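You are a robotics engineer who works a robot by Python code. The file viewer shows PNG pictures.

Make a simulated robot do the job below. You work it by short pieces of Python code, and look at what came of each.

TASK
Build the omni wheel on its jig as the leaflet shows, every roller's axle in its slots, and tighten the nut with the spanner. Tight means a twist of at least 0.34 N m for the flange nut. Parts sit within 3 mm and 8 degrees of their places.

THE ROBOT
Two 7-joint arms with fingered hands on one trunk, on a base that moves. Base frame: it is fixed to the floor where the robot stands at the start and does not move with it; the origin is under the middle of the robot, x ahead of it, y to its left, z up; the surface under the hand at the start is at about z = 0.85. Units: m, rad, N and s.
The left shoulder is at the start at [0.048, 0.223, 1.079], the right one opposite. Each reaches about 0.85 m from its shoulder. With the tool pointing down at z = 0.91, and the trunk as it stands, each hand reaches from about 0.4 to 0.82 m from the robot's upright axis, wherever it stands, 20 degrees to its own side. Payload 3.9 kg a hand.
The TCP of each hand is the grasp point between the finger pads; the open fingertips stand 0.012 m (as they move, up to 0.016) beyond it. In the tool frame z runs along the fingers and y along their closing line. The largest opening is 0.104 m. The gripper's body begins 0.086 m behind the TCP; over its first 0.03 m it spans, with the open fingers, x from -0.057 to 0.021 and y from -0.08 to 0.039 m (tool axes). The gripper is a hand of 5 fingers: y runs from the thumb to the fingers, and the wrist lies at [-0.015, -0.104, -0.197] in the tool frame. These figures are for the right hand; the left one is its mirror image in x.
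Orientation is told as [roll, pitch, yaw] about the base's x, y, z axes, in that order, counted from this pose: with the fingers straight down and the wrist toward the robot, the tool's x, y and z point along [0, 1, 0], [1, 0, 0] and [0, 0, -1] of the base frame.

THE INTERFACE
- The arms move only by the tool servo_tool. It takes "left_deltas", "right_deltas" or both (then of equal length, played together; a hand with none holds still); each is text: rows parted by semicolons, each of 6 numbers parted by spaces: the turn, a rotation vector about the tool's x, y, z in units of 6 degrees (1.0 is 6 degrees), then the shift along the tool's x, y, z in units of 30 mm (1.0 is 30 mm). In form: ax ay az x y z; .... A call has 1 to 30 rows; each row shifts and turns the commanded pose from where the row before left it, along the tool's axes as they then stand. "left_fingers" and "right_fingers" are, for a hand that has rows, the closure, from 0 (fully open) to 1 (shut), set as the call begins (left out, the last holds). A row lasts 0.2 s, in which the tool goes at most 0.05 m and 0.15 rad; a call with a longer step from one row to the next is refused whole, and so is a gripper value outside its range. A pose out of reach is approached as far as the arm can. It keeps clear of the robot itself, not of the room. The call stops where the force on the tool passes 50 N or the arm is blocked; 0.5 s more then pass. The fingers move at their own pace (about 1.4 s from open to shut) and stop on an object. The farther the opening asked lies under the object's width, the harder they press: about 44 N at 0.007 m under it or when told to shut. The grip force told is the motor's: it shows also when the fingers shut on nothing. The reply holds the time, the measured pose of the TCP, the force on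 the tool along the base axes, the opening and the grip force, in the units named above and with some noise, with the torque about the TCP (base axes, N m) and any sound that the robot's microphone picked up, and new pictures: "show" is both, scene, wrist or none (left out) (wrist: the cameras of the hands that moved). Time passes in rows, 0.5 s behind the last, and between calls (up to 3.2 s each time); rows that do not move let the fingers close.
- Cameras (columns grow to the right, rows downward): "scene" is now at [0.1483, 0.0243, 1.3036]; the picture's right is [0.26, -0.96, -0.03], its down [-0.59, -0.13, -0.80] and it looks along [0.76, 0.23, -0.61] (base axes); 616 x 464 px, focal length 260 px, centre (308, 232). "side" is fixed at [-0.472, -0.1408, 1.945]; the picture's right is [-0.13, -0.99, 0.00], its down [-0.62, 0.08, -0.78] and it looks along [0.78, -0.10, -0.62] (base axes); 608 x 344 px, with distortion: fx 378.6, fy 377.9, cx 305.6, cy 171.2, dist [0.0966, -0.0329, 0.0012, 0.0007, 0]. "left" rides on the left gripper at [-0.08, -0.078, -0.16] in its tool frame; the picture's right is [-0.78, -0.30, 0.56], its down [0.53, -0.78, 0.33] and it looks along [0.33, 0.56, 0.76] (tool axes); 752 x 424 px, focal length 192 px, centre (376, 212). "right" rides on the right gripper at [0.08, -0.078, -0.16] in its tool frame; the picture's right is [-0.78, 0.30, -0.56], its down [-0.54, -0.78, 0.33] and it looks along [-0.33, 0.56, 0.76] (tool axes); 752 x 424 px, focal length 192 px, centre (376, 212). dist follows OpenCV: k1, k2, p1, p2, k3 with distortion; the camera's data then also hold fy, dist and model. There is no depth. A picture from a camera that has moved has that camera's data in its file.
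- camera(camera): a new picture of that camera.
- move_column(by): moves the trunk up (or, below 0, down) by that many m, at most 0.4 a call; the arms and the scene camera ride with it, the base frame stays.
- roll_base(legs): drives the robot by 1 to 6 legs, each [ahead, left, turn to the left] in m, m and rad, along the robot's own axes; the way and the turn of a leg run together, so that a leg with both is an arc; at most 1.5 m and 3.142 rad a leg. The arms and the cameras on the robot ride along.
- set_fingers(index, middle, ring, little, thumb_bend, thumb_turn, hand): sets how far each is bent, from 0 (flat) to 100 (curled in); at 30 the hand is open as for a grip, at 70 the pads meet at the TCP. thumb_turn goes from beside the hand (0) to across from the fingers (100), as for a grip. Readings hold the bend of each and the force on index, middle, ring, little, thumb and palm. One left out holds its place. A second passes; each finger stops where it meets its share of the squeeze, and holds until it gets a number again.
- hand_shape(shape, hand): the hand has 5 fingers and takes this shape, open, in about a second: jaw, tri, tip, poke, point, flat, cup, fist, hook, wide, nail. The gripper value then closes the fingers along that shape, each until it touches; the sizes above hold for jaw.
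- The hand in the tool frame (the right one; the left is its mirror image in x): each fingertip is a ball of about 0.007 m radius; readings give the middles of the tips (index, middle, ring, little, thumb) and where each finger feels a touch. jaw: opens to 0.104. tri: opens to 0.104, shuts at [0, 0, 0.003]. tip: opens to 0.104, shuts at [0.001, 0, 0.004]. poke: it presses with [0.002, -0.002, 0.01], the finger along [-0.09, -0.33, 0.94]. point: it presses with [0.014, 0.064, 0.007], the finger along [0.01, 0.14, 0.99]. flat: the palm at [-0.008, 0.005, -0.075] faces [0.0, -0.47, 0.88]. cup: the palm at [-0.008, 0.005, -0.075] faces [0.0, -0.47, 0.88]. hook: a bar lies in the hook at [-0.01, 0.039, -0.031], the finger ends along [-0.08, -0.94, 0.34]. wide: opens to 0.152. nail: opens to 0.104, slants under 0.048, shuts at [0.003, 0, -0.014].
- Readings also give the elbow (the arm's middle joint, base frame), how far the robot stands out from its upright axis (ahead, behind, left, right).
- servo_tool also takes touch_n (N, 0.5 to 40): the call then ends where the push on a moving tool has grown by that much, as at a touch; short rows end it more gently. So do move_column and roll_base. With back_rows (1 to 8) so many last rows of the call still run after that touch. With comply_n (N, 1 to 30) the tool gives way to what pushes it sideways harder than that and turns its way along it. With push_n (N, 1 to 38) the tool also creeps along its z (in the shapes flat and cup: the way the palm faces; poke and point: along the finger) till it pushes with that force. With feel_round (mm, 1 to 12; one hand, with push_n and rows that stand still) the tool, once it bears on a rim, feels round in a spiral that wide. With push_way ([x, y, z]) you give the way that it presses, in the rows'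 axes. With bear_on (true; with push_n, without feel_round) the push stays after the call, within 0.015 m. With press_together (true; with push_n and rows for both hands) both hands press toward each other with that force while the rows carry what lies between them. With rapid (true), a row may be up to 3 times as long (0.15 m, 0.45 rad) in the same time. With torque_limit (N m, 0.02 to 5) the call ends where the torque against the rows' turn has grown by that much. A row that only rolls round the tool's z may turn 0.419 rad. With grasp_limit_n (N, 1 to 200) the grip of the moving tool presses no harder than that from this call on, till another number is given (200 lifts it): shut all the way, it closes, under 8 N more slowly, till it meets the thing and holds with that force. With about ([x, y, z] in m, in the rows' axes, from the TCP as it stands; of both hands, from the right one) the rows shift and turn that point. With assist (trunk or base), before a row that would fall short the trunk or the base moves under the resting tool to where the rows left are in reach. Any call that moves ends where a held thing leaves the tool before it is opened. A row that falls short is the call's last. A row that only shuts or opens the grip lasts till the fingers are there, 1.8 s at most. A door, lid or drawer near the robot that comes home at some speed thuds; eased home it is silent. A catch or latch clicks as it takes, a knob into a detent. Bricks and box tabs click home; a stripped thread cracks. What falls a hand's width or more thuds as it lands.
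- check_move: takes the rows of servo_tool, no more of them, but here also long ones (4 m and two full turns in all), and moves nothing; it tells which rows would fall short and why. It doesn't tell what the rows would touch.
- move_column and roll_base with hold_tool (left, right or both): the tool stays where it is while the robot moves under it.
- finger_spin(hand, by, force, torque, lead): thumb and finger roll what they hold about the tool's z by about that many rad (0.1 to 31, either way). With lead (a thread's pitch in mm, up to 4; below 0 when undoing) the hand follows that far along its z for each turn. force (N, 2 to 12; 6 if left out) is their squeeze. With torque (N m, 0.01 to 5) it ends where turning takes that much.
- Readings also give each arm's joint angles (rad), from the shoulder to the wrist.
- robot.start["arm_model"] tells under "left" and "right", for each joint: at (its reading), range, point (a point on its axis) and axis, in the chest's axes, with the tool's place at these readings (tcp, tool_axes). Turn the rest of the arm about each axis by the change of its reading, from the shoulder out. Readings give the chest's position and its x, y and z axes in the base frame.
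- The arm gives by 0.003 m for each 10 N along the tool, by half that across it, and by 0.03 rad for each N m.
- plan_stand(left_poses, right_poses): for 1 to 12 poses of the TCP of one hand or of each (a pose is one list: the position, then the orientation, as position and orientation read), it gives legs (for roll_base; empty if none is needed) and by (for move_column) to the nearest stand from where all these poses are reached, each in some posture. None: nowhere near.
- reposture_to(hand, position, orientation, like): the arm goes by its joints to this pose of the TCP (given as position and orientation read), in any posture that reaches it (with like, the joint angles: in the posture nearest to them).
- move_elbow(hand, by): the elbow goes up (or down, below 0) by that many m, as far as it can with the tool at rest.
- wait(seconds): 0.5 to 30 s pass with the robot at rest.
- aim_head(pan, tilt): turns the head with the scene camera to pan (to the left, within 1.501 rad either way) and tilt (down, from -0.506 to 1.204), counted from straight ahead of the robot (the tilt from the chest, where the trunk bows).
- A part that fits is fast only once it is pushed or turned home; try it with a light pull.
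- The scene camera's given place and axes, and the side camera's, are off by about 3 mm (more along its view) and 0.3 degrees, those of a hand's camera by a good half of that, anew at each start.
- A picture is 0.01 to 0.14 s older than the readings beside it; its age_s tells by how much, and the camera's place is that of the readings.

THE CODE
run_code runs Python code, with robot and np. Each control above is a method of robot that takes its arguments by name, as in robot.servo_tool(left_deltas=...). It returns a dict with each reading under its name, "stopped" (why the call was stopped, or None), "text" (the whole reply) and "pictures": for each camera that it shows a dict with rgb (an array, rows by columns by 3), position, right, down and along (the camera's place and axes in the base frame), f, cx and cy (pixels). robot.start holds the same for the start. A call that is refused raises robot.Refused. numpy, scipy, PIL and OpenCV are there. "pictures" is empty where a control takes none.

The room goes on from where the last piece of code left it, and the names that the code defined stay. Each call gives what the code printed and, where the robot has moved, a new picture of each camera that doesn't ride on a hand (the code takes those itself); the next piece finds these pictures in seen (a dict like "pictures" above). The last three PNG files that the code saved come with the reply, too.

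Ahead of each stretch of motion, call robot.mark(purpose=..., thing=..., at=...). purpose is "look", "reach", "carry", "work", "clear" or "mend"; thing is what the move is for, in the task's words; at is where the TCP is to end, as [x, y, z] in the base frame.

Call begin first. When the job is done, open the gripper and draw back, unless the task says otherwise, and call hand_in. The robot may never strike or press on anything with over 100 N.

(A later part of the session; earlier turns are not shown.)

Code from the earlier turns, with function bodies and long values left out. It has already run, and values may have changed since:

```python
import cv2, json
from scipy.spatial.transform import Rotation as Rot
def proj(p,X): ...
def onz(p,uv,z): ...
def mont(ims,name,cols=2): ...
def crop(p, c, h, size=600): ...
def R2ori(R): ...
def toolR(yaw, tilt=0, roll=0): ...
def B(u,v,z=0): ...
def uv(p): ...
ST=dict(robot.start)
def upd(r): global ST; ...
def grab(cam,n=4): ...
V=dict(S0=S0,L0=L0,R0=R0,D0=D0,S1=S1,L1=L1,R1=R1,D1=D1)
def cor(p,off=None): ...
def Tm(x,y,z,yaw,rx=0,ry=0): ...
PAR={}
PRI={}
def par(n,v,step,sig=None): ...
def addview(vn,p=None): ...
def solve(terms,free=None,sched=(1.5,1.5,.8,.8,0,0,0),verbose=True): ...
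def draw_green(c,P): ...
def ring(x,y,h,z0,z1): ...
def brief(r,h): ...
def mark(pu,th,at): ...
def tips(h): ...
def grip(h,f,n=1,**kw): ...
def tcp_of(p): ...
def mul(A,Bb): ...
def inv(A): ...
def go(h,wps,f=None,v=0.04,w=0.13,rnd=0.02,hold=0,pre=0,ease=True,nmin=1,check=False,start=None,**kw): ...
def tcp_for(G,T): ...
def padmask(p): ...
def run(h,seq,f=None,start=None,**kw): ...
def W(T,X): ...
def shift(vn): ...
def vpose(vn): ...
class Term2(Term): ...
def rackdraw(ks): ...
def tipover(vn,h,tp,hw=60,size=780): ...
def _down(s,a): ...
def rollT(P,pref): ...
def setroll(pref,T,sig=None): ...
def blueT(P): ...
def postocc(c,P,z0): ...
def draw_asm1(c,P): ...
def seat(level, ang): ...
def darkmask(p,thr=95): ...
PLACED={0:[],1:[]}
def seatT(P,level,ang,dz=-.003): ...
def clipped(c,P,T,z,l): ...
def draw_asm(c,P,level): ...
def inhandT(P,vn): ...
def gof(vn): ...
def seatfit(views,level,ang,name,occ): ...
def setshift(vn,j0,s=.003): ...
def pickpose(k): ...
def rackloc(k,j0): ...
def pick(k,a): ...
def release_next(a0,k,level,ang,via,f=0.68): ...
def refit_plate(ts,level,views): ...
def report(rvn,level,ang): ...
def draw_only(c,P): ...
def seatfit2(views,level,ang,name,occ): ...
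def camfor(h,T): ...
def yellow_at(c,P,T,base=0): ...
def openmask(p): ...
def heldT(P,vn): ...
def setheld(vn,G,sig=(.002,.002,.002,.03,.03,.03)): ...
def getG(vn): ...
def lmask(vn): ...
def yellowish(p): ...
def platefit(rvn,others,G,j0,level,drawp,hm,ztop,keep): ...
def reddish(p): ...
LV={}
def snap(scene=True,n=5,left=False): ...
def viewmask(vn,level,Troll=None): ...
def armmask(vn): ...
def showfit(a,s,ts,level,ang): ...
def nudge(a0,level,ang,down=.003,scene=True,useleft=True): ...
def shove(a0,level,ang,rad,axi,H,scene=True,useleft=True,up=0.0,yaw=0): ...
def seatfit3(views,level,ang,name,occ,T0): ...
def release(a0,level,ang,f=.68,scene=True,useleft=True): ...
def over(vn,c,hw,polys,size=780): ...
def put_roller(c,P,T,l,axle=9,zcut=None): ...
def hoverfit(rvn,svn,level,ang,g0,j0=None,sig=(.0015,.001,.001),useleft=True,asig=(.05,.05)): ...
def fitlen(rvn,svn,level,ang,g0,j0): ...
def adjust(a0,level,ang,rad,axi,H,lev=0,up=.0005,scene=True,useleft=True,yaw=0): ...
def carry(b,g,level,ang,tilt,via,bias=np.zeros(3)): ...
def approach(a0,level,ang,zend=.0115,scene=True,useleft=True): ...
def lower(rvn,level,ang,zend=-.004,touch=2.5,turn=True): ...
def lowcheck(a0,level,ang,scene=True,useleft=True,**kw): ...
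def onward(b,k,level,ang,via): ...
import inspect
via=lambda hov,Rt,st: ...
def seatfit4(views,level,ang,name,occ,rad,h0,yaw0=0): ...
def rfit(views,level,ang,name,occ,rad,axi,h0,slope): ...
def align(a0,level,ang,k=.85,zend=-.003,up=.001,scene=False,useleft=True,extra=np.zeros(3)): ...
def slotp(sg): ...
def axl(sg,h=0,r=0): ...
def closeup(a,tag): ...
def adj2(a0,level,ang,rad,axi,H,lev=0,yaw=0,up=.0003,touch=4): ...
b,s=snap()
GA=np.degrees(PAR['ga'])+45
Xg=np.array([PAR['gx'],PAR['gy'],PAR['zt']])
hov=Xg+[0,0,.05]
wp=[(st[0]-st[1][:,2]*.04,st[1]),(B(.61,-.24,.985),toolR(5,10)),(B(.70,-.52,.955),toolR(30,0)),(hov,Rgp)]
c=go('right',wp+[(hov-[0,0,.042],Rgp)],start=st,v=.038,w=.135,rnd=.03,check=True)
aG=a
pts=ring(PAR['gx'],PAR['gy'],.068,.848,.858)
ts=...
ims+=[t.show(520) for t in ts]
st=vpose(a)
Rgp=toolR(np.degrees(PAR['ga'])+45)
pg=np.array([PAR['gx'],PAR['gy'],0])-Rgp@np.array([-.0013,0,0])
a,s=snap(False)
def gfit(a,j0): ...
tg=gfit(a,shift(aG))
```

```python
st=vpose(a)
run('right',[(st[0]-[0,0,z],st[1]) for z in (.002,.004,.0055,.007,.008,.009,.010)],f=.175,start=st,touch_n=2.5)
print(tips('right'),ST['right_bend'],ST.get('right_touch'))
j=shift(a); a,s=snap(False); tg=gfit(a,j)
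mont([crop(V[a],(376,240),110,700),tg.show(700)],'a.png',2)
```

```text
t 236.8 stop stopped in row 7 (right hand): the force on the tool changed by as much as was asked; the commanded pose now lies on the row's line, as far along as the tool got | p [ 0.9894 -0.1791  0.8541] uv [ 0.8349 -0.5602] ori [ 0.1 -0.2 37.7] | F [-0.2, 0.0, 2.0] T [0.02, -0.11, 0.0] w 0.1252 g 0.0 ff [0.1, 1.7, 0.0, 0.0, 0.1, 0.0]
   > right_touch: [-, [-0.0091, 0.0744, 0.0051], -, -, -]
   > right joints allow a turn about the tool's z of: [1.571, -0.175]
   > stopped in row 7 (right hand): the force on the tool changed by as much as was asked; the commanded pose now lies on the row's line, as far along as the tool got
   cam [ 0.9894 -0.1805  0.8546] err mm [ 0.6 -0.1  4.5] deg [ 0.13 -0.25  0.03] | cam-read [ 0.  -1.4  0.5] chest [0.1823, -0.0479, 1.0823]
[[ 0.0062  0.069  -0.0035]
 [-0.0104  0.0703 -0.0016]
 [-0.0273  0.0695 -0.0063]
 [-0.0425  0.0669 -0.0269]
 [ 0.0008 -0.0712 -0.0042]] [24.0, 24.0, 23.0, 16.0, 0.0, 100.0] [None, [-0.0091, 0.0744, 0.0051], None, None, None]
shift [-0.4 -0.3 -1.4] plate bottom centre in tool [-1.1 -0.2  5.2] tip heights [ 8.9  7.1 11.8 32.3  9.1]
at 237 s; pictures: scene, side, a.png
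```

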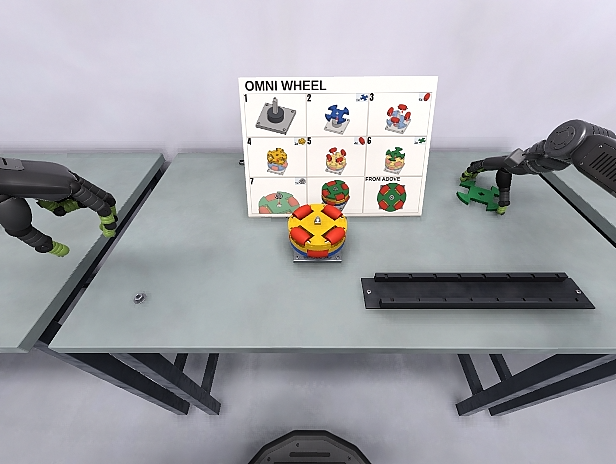

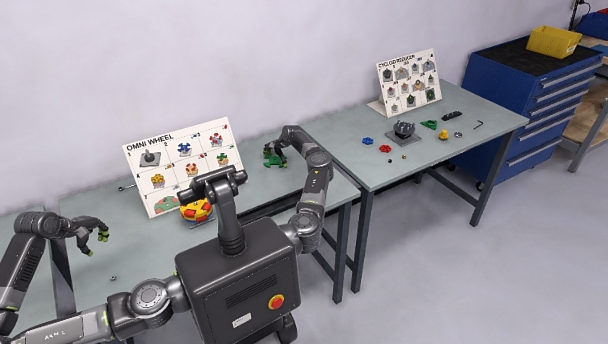

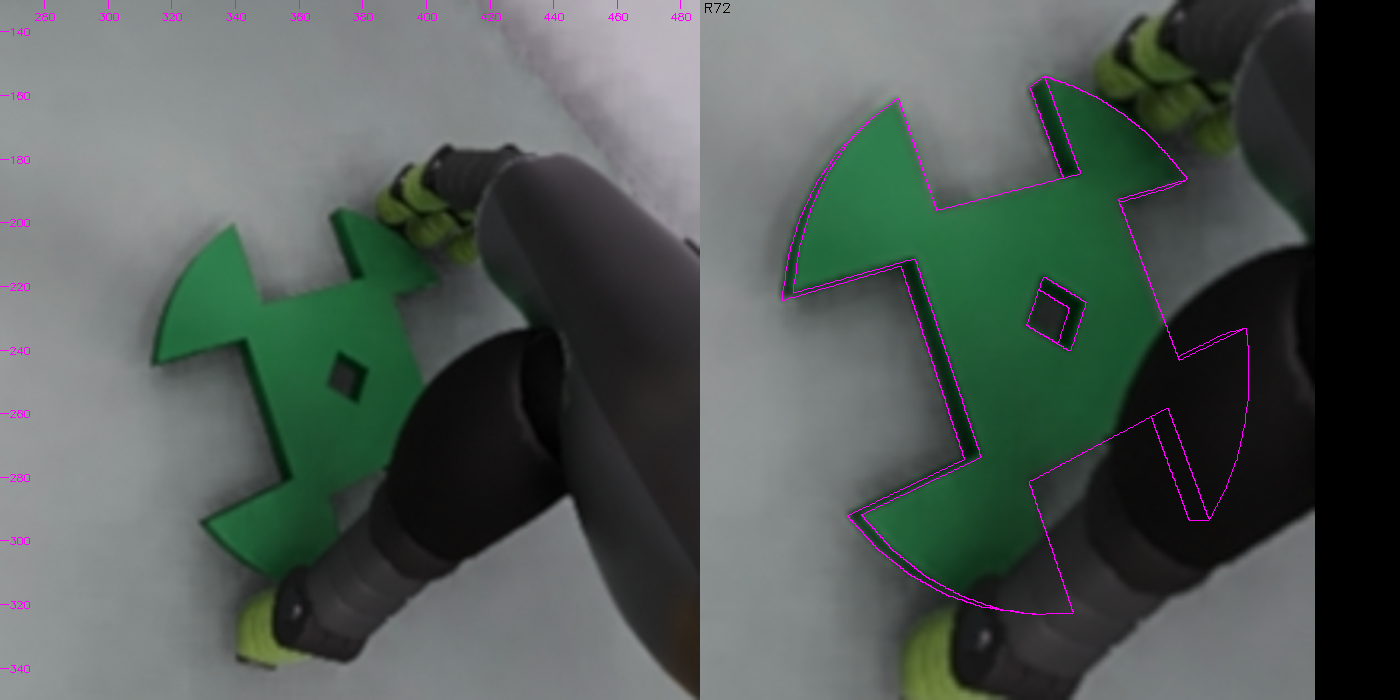

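```python
st=vpose(a)
run('right',[(st[0]+[0,0,z],st[1]) for z in (.0008,.0012,.0012,.0012,.0012)],f=.28,start=st,grasp_limit_n=15)
print(tips('right'),ST['right_bend'],ST.get('right_touch'))
j=shift(a); a,s=snap(False); tg=gfit(a,j)
mont([crop(V[a],(376,240),110,700),tg.show(700)],'a.png',2)
```

```text
t 238.5 stop None | p [ 0.9893 -0.1782  0.8579] uv [ 0.8352 -0.5594] ori [-0.2 -0.4 38. ] | F [-1.0, 0.5, 6.3] T [0.19, -0.32, 0.05] w 0.1119 g 14.8 ff [11.9, 7.3, 1.3, 0.1, 16.3, 0.0]
   > left_mean force: [0.2, 0.0, 0.06]
   > right_mean force: [-0.35, -0.24, 5.14]
   > right_touch: [[0.006, 0.0598, 0.0007], [-0.0091, 0.0643, 0.0062], [-0.0242, 0.0545, 0.0015], -, [0.0019, -0.057, -0.002]]
   > right joints allow a turn about the tool's z of: [1.571, -0.175]
   cam [ 0.9895 -0.1795  0.8583] err mm [0.5 1.3 3.9] deg [-0.12 -0.14  0.02] | cam-read [ 0.2 -1.3  0.4] chest [0.1817, -0.0477, 1.0831]
[[ 0.0064  0.0649  0.    ]
 [-0.0107  0.0654  0.001 ]
 [-0.028   0.0581  0.001 ]
 [-0.0425  0.053  -0.0165]
 [ 0.0008 -0.0618  0.0002]] [26.0, 27.0, 31.0, 35.0, 38.0, 97.0] [[0.006, 0.0598, 0.0007], [-0.0091, 0.0643, 0.0062], [-0.0242, 0.0545, 0.0015], None, [0.0019, -0.057, -0.002]]
shift [-2.  -3.1 -2.1] plate bottom centre in tool [-0.6  2.   8.2] tip heights [ 8.5  7.5  7.6 25.1  7.7]
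at 238 s; pictures: scene, side, a.png
```

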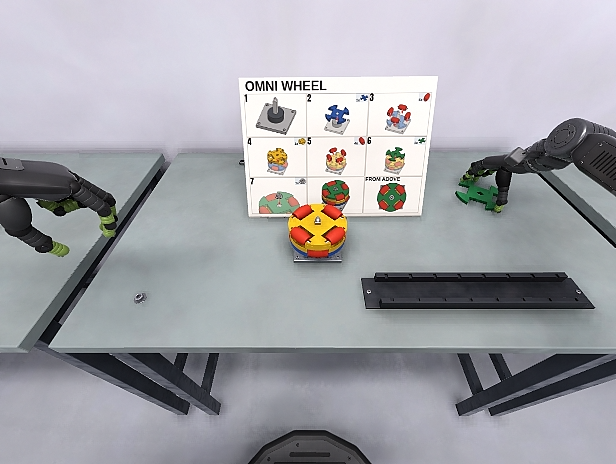

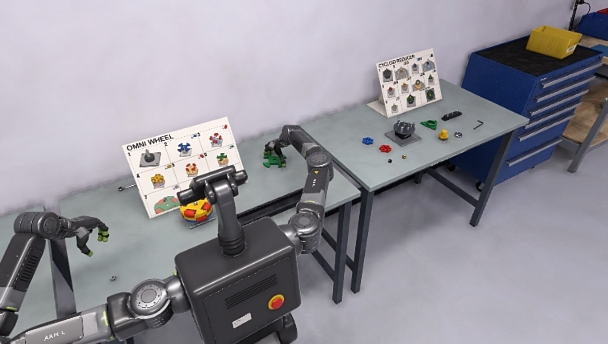

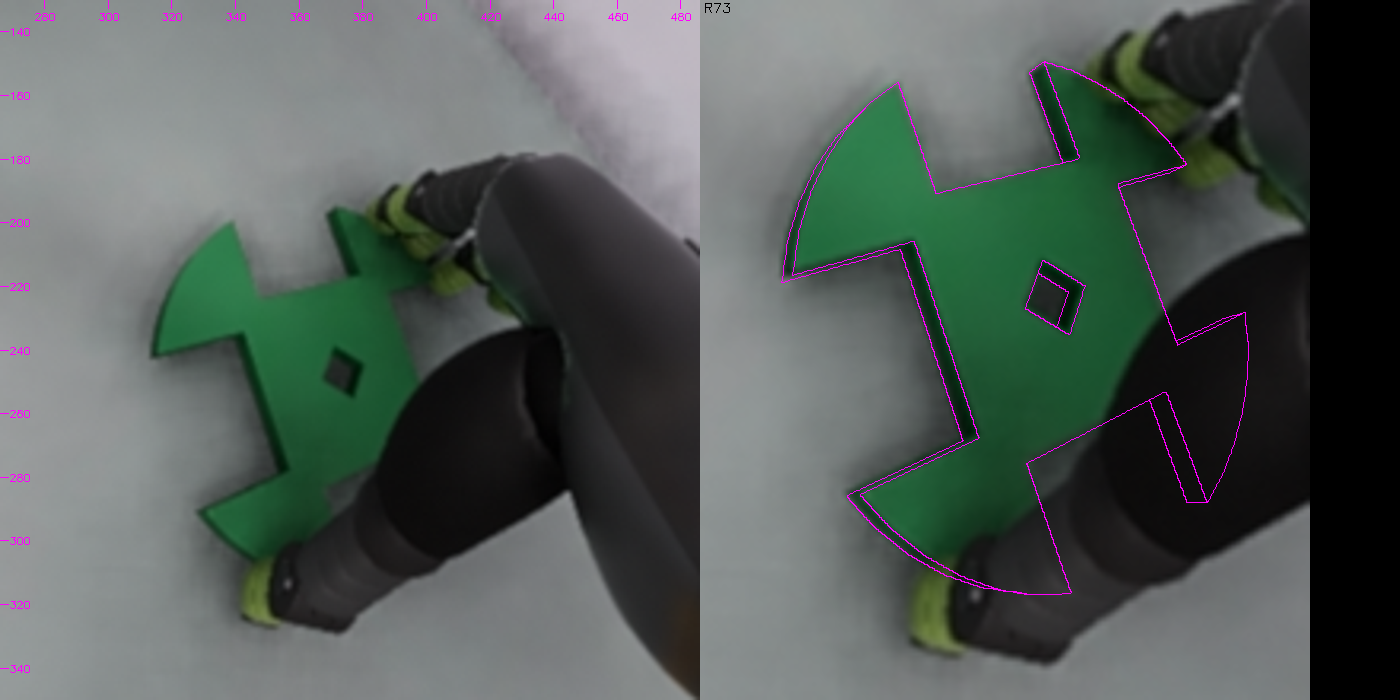

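```python
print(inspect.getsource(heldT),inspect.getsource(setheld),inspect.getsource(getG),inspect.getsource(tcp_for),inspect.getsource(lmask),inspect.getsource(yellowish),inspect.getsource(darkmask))
st=vpose(a); Gg=mul(inv(st),Tm(PAR['gx'],PAR['gy'],PAR['zt'],PAR['ga'])); G0R=Gg[1]
Tt=Tm(PAR['jx'],PAR['jy'],.9435,PAR['ja']-np.pi/4); tt=tcp_for(Gg,Tt); print(tt[0],np.degrees(R2ori(tt[1])))
wp=[(st[0]+[0,0,.045],st[1]),(B(.71,-.54,.955),toolR(33)),(B(.645,-.36,.975),toolR(28)),(tt[0]+[0,0,.022],tt[1]),tt]
c=go('right',wp+[(tt[0]-[0,0,.026],tt[1])],start=st,v=.03,w=.1,rnd=.03,check=True)
if 'every row is in reach' in c['text']:
    mark('carry','green plate',tt[0]-[0,0,.026])
    go('right',wp,start=st,v=.03,w=.1,rnd=.03,hold=1)
    a,s=snap()
    mont([crop(V[a],(376,240),80,600),crop(V[s],(.656,.146,.92),42,600),crop(cor(V[LV[a]]),(.656,.146,.92),40,600)],'a.png',3)
```

```text
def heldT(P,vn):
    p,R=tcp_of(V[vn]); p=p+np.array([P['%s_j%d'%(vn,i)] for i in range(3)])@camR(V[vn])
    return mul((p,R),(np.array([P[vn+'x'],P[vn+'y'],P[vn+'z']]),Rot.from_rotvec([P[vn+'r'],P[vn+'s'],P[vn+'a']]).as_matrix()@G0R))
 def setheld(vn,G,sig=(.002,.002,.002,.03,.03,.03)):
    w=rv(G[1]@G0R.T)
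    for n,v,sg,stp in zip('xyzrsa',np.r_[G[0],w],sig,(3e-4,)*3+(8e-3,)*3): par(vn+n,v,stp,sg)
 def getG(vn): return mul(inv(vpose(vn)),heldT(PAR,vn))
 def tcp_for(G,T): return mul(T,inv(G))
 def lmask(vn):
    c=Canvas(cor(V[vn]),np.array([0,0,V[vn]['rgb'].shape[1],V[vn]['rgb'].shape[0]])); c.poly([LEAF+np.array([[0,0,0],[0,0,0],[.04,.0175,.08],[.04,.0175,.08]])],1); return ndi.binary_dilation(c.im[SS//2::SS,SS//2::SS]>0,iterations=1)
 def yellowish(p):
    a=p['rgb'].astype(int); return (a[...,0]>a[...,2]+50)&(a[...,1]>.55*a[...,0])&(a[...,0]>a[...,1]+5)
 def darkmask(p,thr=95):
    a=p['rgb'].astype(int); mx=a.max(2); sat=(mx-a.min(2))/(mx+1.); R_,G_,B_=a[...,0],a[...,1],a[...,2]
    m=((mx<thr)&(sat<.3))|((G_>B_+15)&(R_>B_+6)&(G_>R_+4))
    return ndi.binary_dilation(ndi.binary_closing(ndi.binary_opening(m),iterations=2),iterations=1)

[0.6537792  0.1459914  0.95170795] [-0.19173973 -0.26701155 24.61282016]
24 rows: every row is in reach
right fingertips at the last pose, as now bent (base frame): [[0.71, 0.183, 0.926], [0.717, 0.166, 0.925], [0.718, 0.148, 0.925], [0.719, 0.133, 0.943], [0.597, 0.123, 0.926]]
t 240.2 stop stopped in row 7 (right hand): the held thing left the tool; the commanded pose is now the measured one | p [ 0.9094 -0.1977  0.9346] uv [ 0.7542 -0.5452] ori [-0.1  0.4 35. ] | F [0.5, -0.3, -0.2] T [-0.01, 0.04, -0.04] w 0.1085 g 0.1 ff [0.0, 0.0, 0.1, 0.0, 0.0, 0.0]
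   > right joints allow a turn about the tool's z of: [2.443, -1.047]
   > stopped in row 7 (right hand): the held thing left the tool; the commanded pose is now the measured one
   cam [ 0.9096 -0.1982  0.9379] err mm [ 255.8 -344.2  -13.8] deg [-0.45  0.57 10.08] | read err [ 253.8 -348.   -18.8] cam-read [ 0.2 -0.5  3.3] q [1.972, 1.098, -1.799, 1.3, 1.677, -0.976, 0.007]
at 240 s; pictures: scene, side, a.png
```

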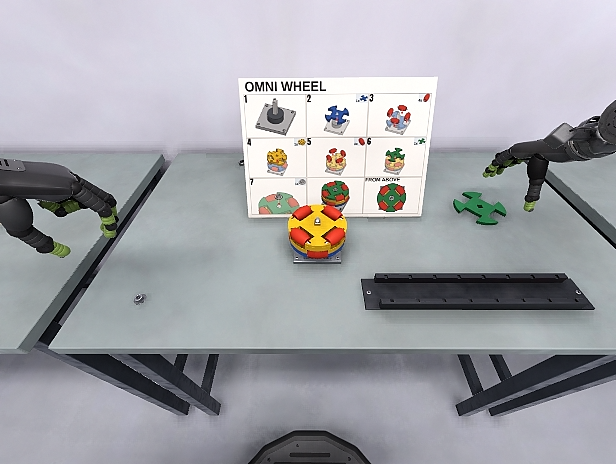

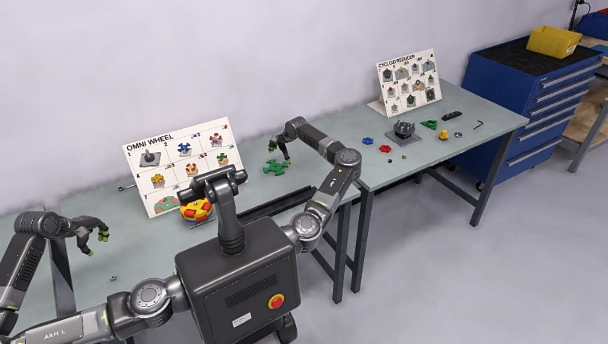

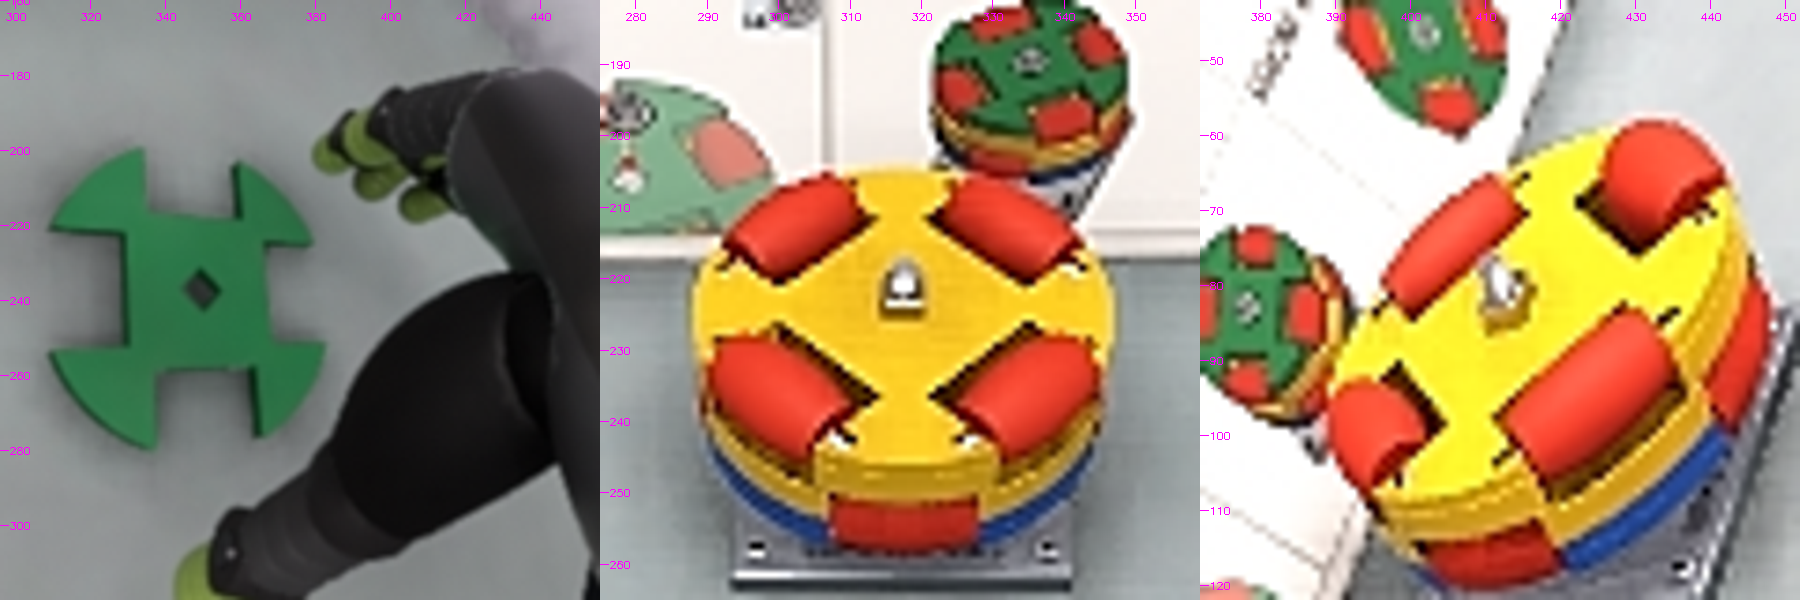

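```python
print(tips('right'),ST['right_bend'])
addview('R74b',grab('right',10)); addview('S74b',grab('scene',10))
# plate pose
par('gx',0.93,3e-4,None) if False else None
X=onz(V['R74b'],(349.5,237),.848+.007); print(X, onz(V['S74b'],(481,207),.855))
for n,v in (('gx',X[0]),('gy',X[1]),('ga',np.radians(-27))):
    PAR[n]=v; PRI.pop(n,None)
setshift('R74b',np.array([-.0005,-.001,-.002]),.002); setshift('S74b',np.zeros(3),.001)
pts=ring(X[0],X[1],.075,.848,.858)
ts=[Term2(vn,draw_green,pts,occl=darkmask(V[vn])|padmask(V[vn]),ign=(9,)) for vn in('R74b','S74b')]
solve(ts[:1],free=lambda n:n in('gx','gy','ga'),sched=(3,2,1.2),verbose=False)
solve(ts,free=lambda n:n in('gx','gy','ga','gt') or n.startswith('R74b_j'),sched=(1.2,.6,0,0),verbose=True)
print(np.degrees(PAR['ga']),uv(np.array([PAR['gx'],PAR['gy'],0])),shift('R74b'))
sd=grab('side',10)
mont([ts[0].show(600),crop(V['S74b'],(515,180),45,600),crop(V['R74b'],(362,305),30,600),crop(V['R74b'],(400,205),25,600),crop(V['R72'],(362,315),30,600),crop(V['R73'],(362,310),30,600)],'a.png',3)
```

```text
[[ 0.006   0.0605  0.0018]
 [-0.0109  0.0622  0.0019]
 [-0.0276  0.0624 -0.0012]
 [-0.0431  0.0603 -0.0215]
 [ 0.0005 -0.0619  0.0007]] [30.0, 29.0, 28.0, 27.0, 34.0, 97.0]
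[ 0.93919696 -0.17817265  0.855     ] [ 0.94179396 -0.18734094  0.855     ]
ga -0.4637(3.0); gt 0.0069(0.2); gx 0.9372(0.2); gy -0.1789(0.2)
-26.567327508196357 [ 0.7872 -0.5392] [-0.00033785 -0.00022885 -0.00241859]
at 240 s; pictures: a.png
```

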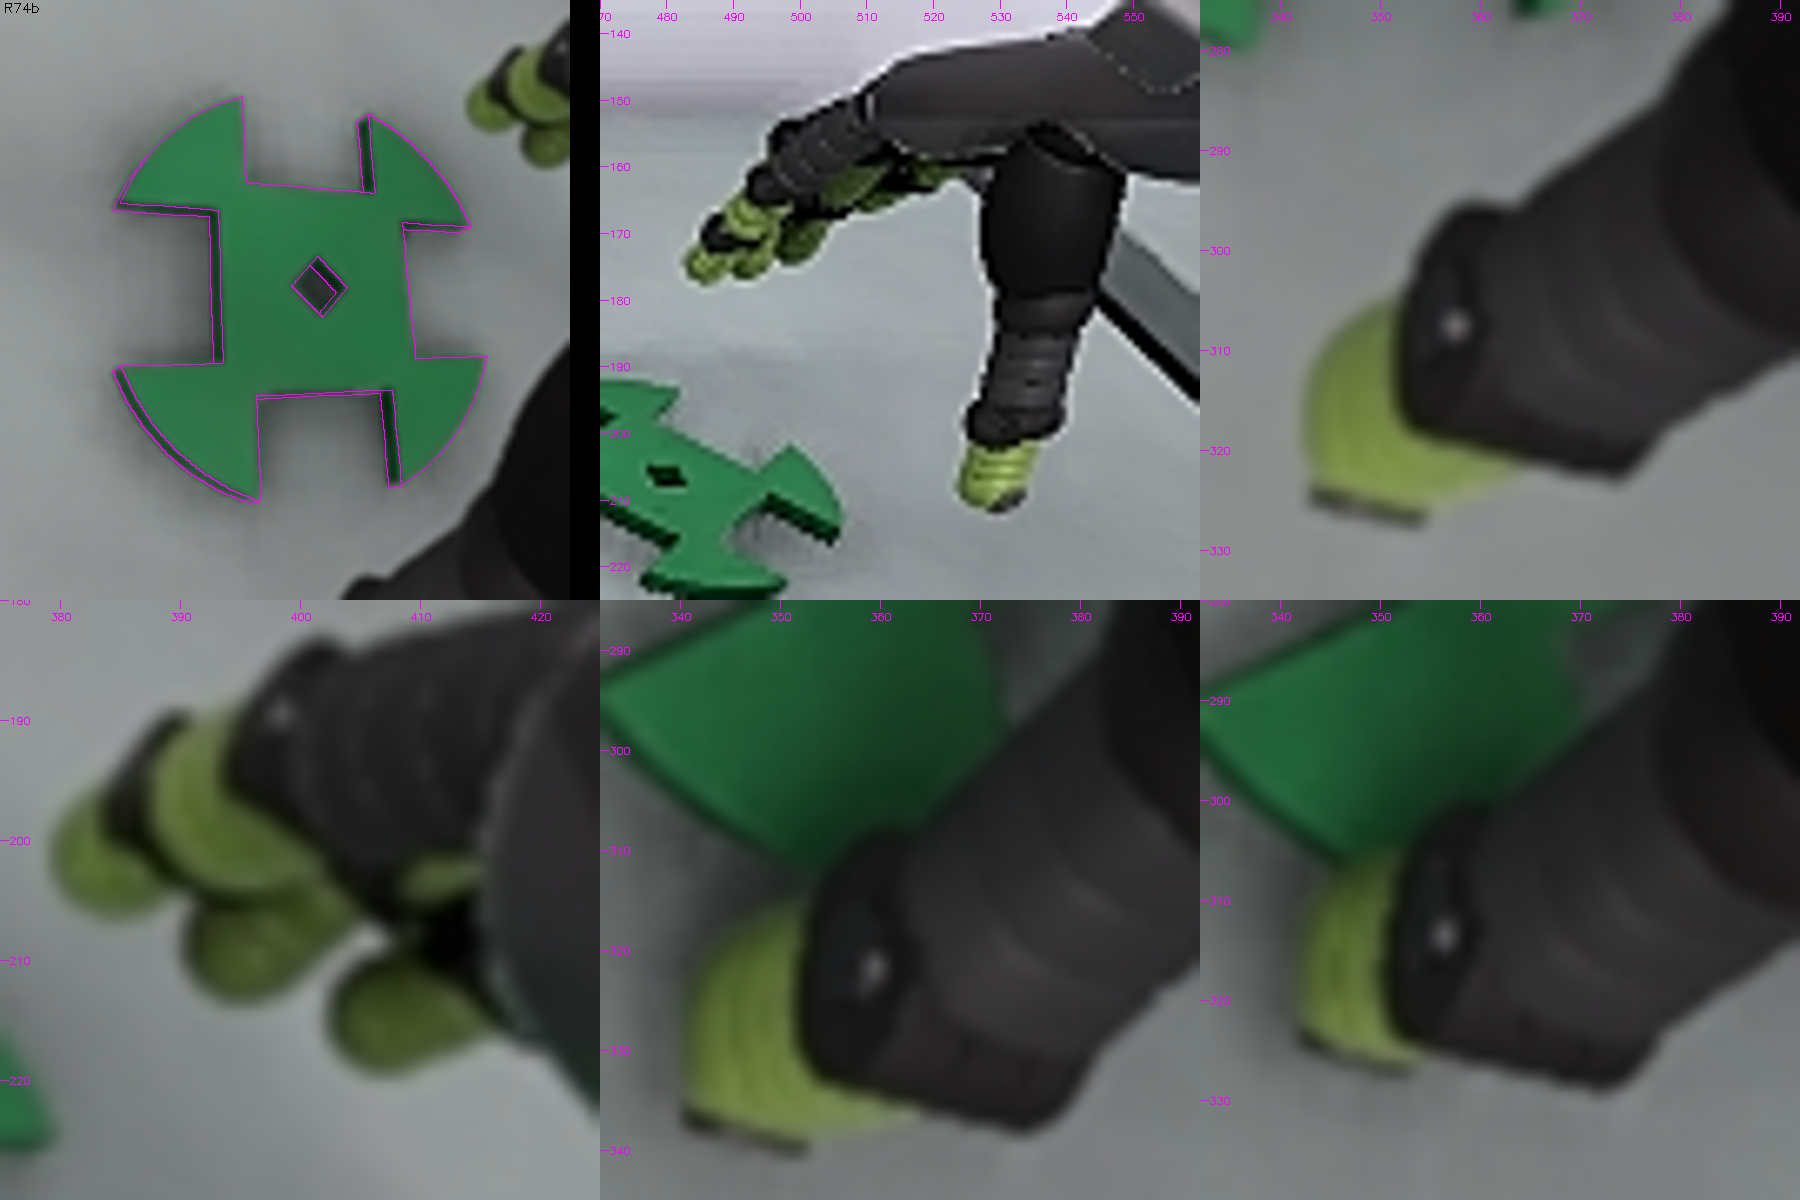

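```python
print([k for k in V if k[0] in 'RL' and not k.endswith('w')])
def sideview(vn,x,size=600,c=(0,-.02),half=.09):
    p=V[vn]; T=tcp_of(p); t=(np.arange(size)+.5)/size*2*half-half
    X=np.stack([np.full((size,size),x),c[0]+t[None,:]+0*t[:,None],c[1]+t[:,None]+0*t[None,:]],-1)
    uv_=(proj(p,X@T[1].T+T[0])-.5).astype(np.float32); im=np.ascontiguousarray(cv2.remap(p['rgb'],uv_[...,0],uv_[...,1],cv2.INTER_CUBIC))
    for k in np.arange(-.08,.081,.02):
        u=int((k-c[0]+half)/2/half*size); cv2.line(im,(u,0),(u,8),(255,0,255),1); cv2.putText(im,'%d'%round(k*1e3),(u-10,20),0,.35,(255,0,255),1)
        v=int((k-c[1]+half)/2/half*size); cv2.line(im,(0,v),(8,v),(255,0,255),1); cv2.putText(im,'%d'%round(k*1e3),(10,v+4),0,.35,(255,0,255),1)
    cv2.putText(im,vn,(size-70,size-10),0,.6,(255,0,255),1)
    return im
ks=[k for k in V if k[0]=='R']
mont([sideview(k,.006) for k in ['R72','R73','R63']+ks[:3]],'a.png',3)
```

```text
['L0', 'R0', 'L1', 'R1', 'L2', 'L3', 'L4', 'L5', 'L6', 'L7', 'R7', 'R8', 'R9', 'R10', 'R11', 'R12', 'L12', 'R13', 'R14', 'R15', 'R16', 'R17', 'R18', 'R19', 'R20', 'R21', 'R22', 'Lx', 'R23', 'R24', 'R25', 'R26', 'R27', 'R28', 'R29', 'R30', 'R31', 'R32', 'L31', 'L33', 'L34', 'L35', 'R33', 'R34', 'R35', 'L36', 'R36', 'L37', 'R37', 'L38', 'R38', 'Ly', 'R39', 'R40', 'R41', 'R42', 'R43', 'R44', 'R45', 'R46', 'R47', 'R48', 'R49', 'R50', 'R51', 'R52', 'R53', 'R54', 'R55', 'R56', 'R57', 'R58', 'R59', 'R60', 'R61', 'R62', 'R63', 'R64', 'R65', 'L65b', 'L65c', 'R66', 'L66b', 'L66bc', 'R67', 'L67b', 'L67bc', 'R68', 'L68b', 'L68bc', 'R69', 'L69b', 'L69bc', 'R70', 'R71', 'R72', 'R73', 'R74', 'R74b']
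at 240 s; pictures: a.png
```

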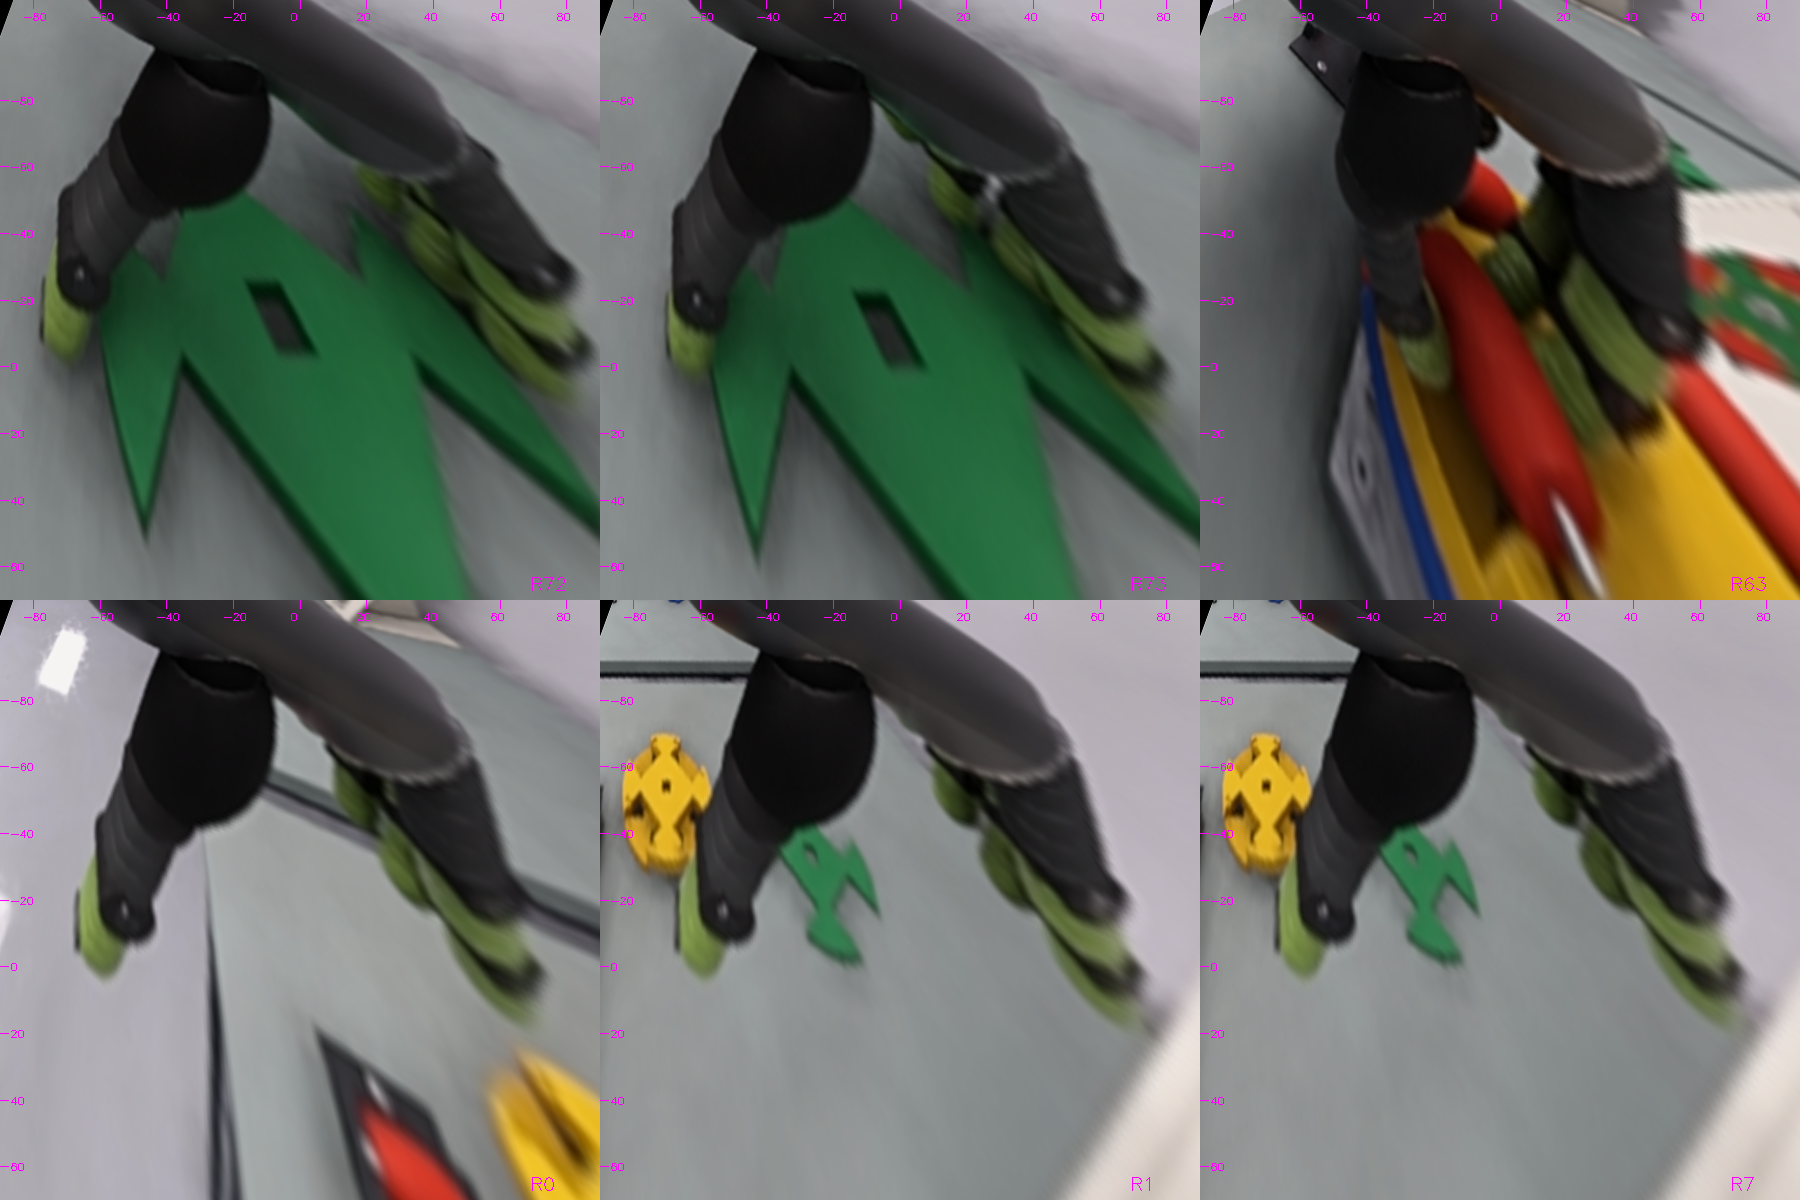

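```python
st=vpose('R74b'); Rgp=toolR(np.degrees(PAR['ga'])+45-7,-.4,-3.5)
pg=np.array([PAR['gx'],PAR['gy'],.848])-Rgp@np.array([-.0008,0.001,.004])+[0,0,.009]
print(pg)
mark('mend','green plate',pg-[0,0,.008])
go('right',[(pg+[0,0,.03],Rgp),(pg,Rgp)],f=.15,start=st,v=.016,w=.1,rnd=.015,hold=1)
print(tips('right'),ST['right_bend'])
a,s=snap(False); tg=gfit(a,shift('R74b'))
mont([crop(V[a],(376,240),110,700),tg.show(700)],'a.png',2)
```

```text
[ 0.93608125 -0.17806633  0.86095059]
t 242.4 stop None | p [ 0.9347 -0.1767  0.8625] uv [ 0.7858 -0.5361] ori [-3.7  0.3 11.7] | F [0.1, -0.9, -0.5] T [0.02, -0.02, 0.01] w 0.1273 g 0.0 ff [0.1, 0.1, 0.1, 0.0, 0.0, 0.0]
   > right joints allow a turn about the tool's z of: [1.745, -1.222]
   cam [ 0.9329 -0.1775  0.8627] err mm [-3.2  0.6  1.8] deg [-0.17 -0.09  0.14] | read err [-1.6  0.6  2.4] cam-read [-1.8 -0.8  0.2] q [1.876, 0.953, -1.932, 1.299, 1.269, -0.897, 0.709]
[[ 0.0063  0.0703 -0.0051]
 [-0.0114  0.0722 -0.004 ]
 [-0.0274  0.0719 -0.0079]
 [-0.0433  0.0694 -0.0285]
 [ 0.0005 -0.0718 -0.0049]] [23.0, 23.0, 22.0, 13.0, 0.0, 100.0]
shift [ 2.4  0.5 -1.8] plate bottom centre in tool [-1.4  1.6 13. ] tip heights [17.2 17.2 22.1 43.7 18.2]
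at 242 s; pictures: scene, side, a.png
```

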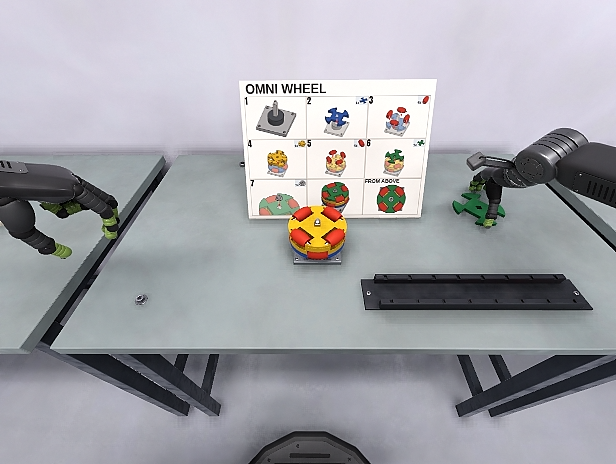

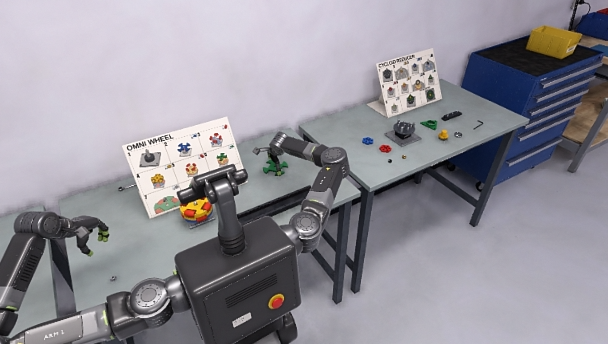

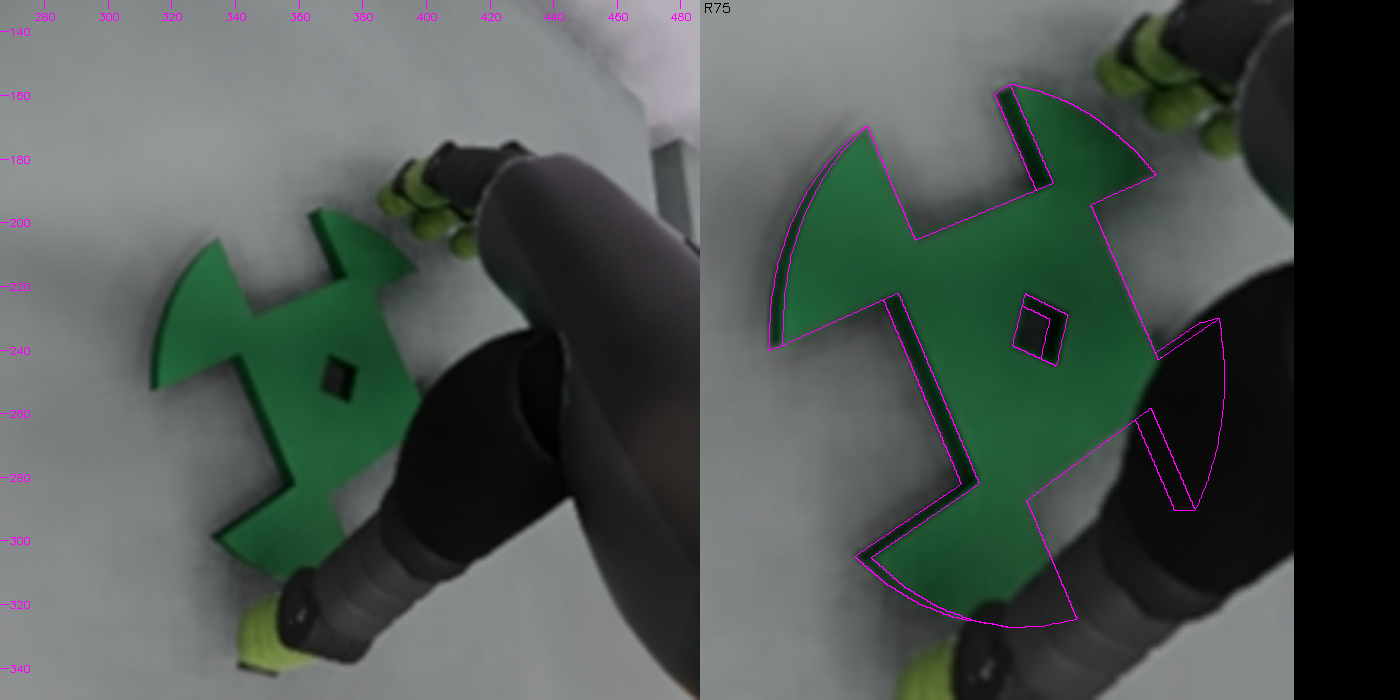

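```python
st=vpose(a); R1=st[1]@Rot.from_rotvec([np.radians(.5),0,0]).as_matrix()
print((W((st[0],R1),tips('right'))[:,2]-.848).round(4))
run('right',[(st[0]-[0,0,z],R1) for z in (.002,.004,.0055,.007,.008,.009,.010,.011)],f=.175,start=st,touch_n=3.5)
print(tips('right'),ST['right_bend'],ST.get('right_touch'))
if ST['stopped']:
    grip('right',.29,n=4,grasp_limit_n=14); print(tips('right'),ST['right_bend'])
j=shift(a); a,s=snap(False); tg=gfit(a,j)
mont([crop(V[a],(376,240),110,700),tg.show(700)],'a.png',2)
```

```text
[0.0166 0.0166 0.0215 0.0431 0.0188]
t 244.1 stop None | p [ 0.9348 -0.1775  0.8533] uv [ 0.7856 -0.5369] ori [-3.6  0.2 11.6] | F [-0.8, -0.3, 2.8] T [0.04, -0.22, 0.01] w 0.1271 g 0.1 ff [0.1, 3.0, 0.1, 0.0, 0.0, 0.0]
   > right_touch: [-, [-0.0066, 0.0741, 0.0047], -, -, -]
   > right joints allow a turn about the tool's z of: [1.571, -1.222]
   cam [ 0.9341 -0.1771  0.8567] err mm [-1.2 -0.   6.8] deg [ 0.23 -0.53 -0.04] | cam-read [-0.7  0.4  3.4] chest [0.1811, -0.0489, 1.0871]
[[ 0.0068  0.0684 -0.0042]
 [-0.0114  0.0703 -0.0023]
 [-0.0268  0.0701 -0.0069]
 [-0.0431  0.0675 -0.0263]
 [ 0.0003 -0.0701 -0.0041]] [24.0, 24.0, 23.0, 16.0, 0.0, 100.0] [None, [-0.0066, 0.0741, 0.0047], None, None, None]
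shift [ 1.8 -0.4 -3.4] plate bottom centre in tool [-1.3  1.1  5.4] tip heights [ 8.8  8.  13.6 34.   9.8]
at 244 s; pictures: scene, side, a.png
```

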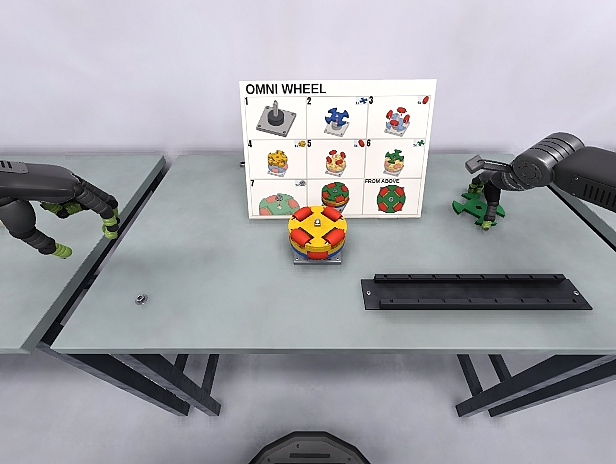

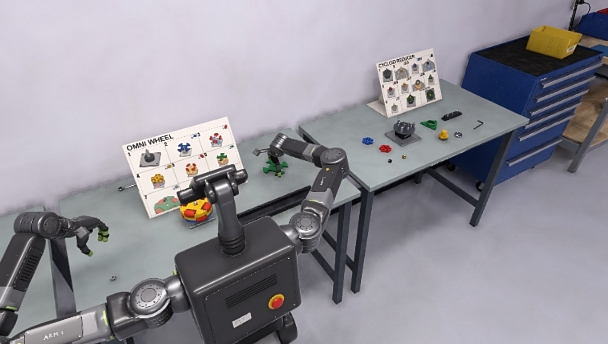

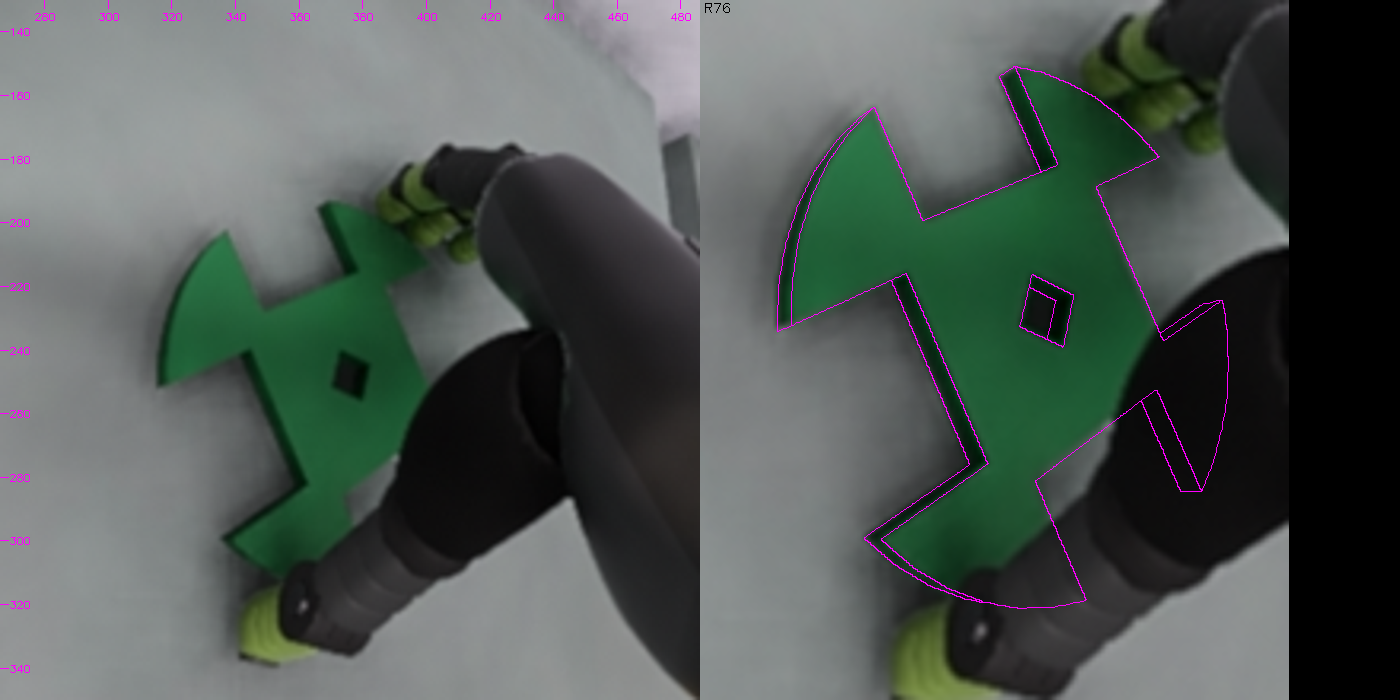

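```python
st=vpose(a); Q=st[1]@Rot.from_rotvec([np.radians(-1.0),np.radians(-1.5),0]).as_matrix()
pm=np.array([-.0114,.0703,.004]); p1=W(st,pm)-Q@pm+[0,0,.0009]
print((W((p1,Q),tips('right'))[:,2]-.848).round(4))
run('right',[(p1,Q)]*6,f=.29,start=st,grasp_limit_n=14)
print(tips('right'),ST['right_bend'],ST.get('right_touch'))
j=shift(a); a,s=snap(False); tg=gfit(a,j)
mont([crop(V[a],(376,240),110,700),tg.show(700)],'a.png',2)
```

```text
[0.0092 0.0089 0.0149 0.0356 0.0079]
t 245.7 stop None | p [ 0.934  -0.1756  0.8563] uv [ 0.7856 -0.5348] ori [-4.8 -0.5 11.8] | F [-1.7, 0.1, 8.1] T [-0.06, 0.06, 0.03] w 0.1143 g 13.9 ff [10.4, 4.9, 0.0, 0.1, 17.5, 0.0]
   > left_mean force: [-0.07, -0.12, 0.16]
   > right_mean force: [-0.39, 0.17, 6.9]
   > right_touch: [[0.0071, 0.0598, -0.0015], [-0.0079, 0.0644, 0.0048], -, -, [0.0013, -0.0601, 0.0009]]
   > right joints allow a turn about the tool's z of: [1.745, -1.222]
   cam [ 0.9347 -0.1771  0.8581] err mm [-1.2  0.4  5.4] deg [0.27 0.38 0.03] | cam-read [ 0.7 -1.5  1.8] chest [0.1795, -0.0496, 1.0861]
[[ 0.0073  0.0649 -0.0003]
 [-0.0101  0.0653 -0.0004]
 [-0.0268  0.058   0.0004]
 [-0.0437  0.0563 -0.0181]
 [-0.0004 -0.0625 -0.0016]] [27.0, 27.0, 31.0, 32.0, 38.0, 97.0] [[0.0071, 0.0598, -0.0015], [-0.0079, 0.0644, 0.0048], None, None, [0.0013, -0.0601, 0.0009]]
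shift [ 0.9 -0.3 -3. ] plate bottom centre in tool [-1.2  1.2  7.2] tip heights [ 7.2  8.8  9.3 29.1  8.3]
at 246 s; pictures: scene, side, a.png
```

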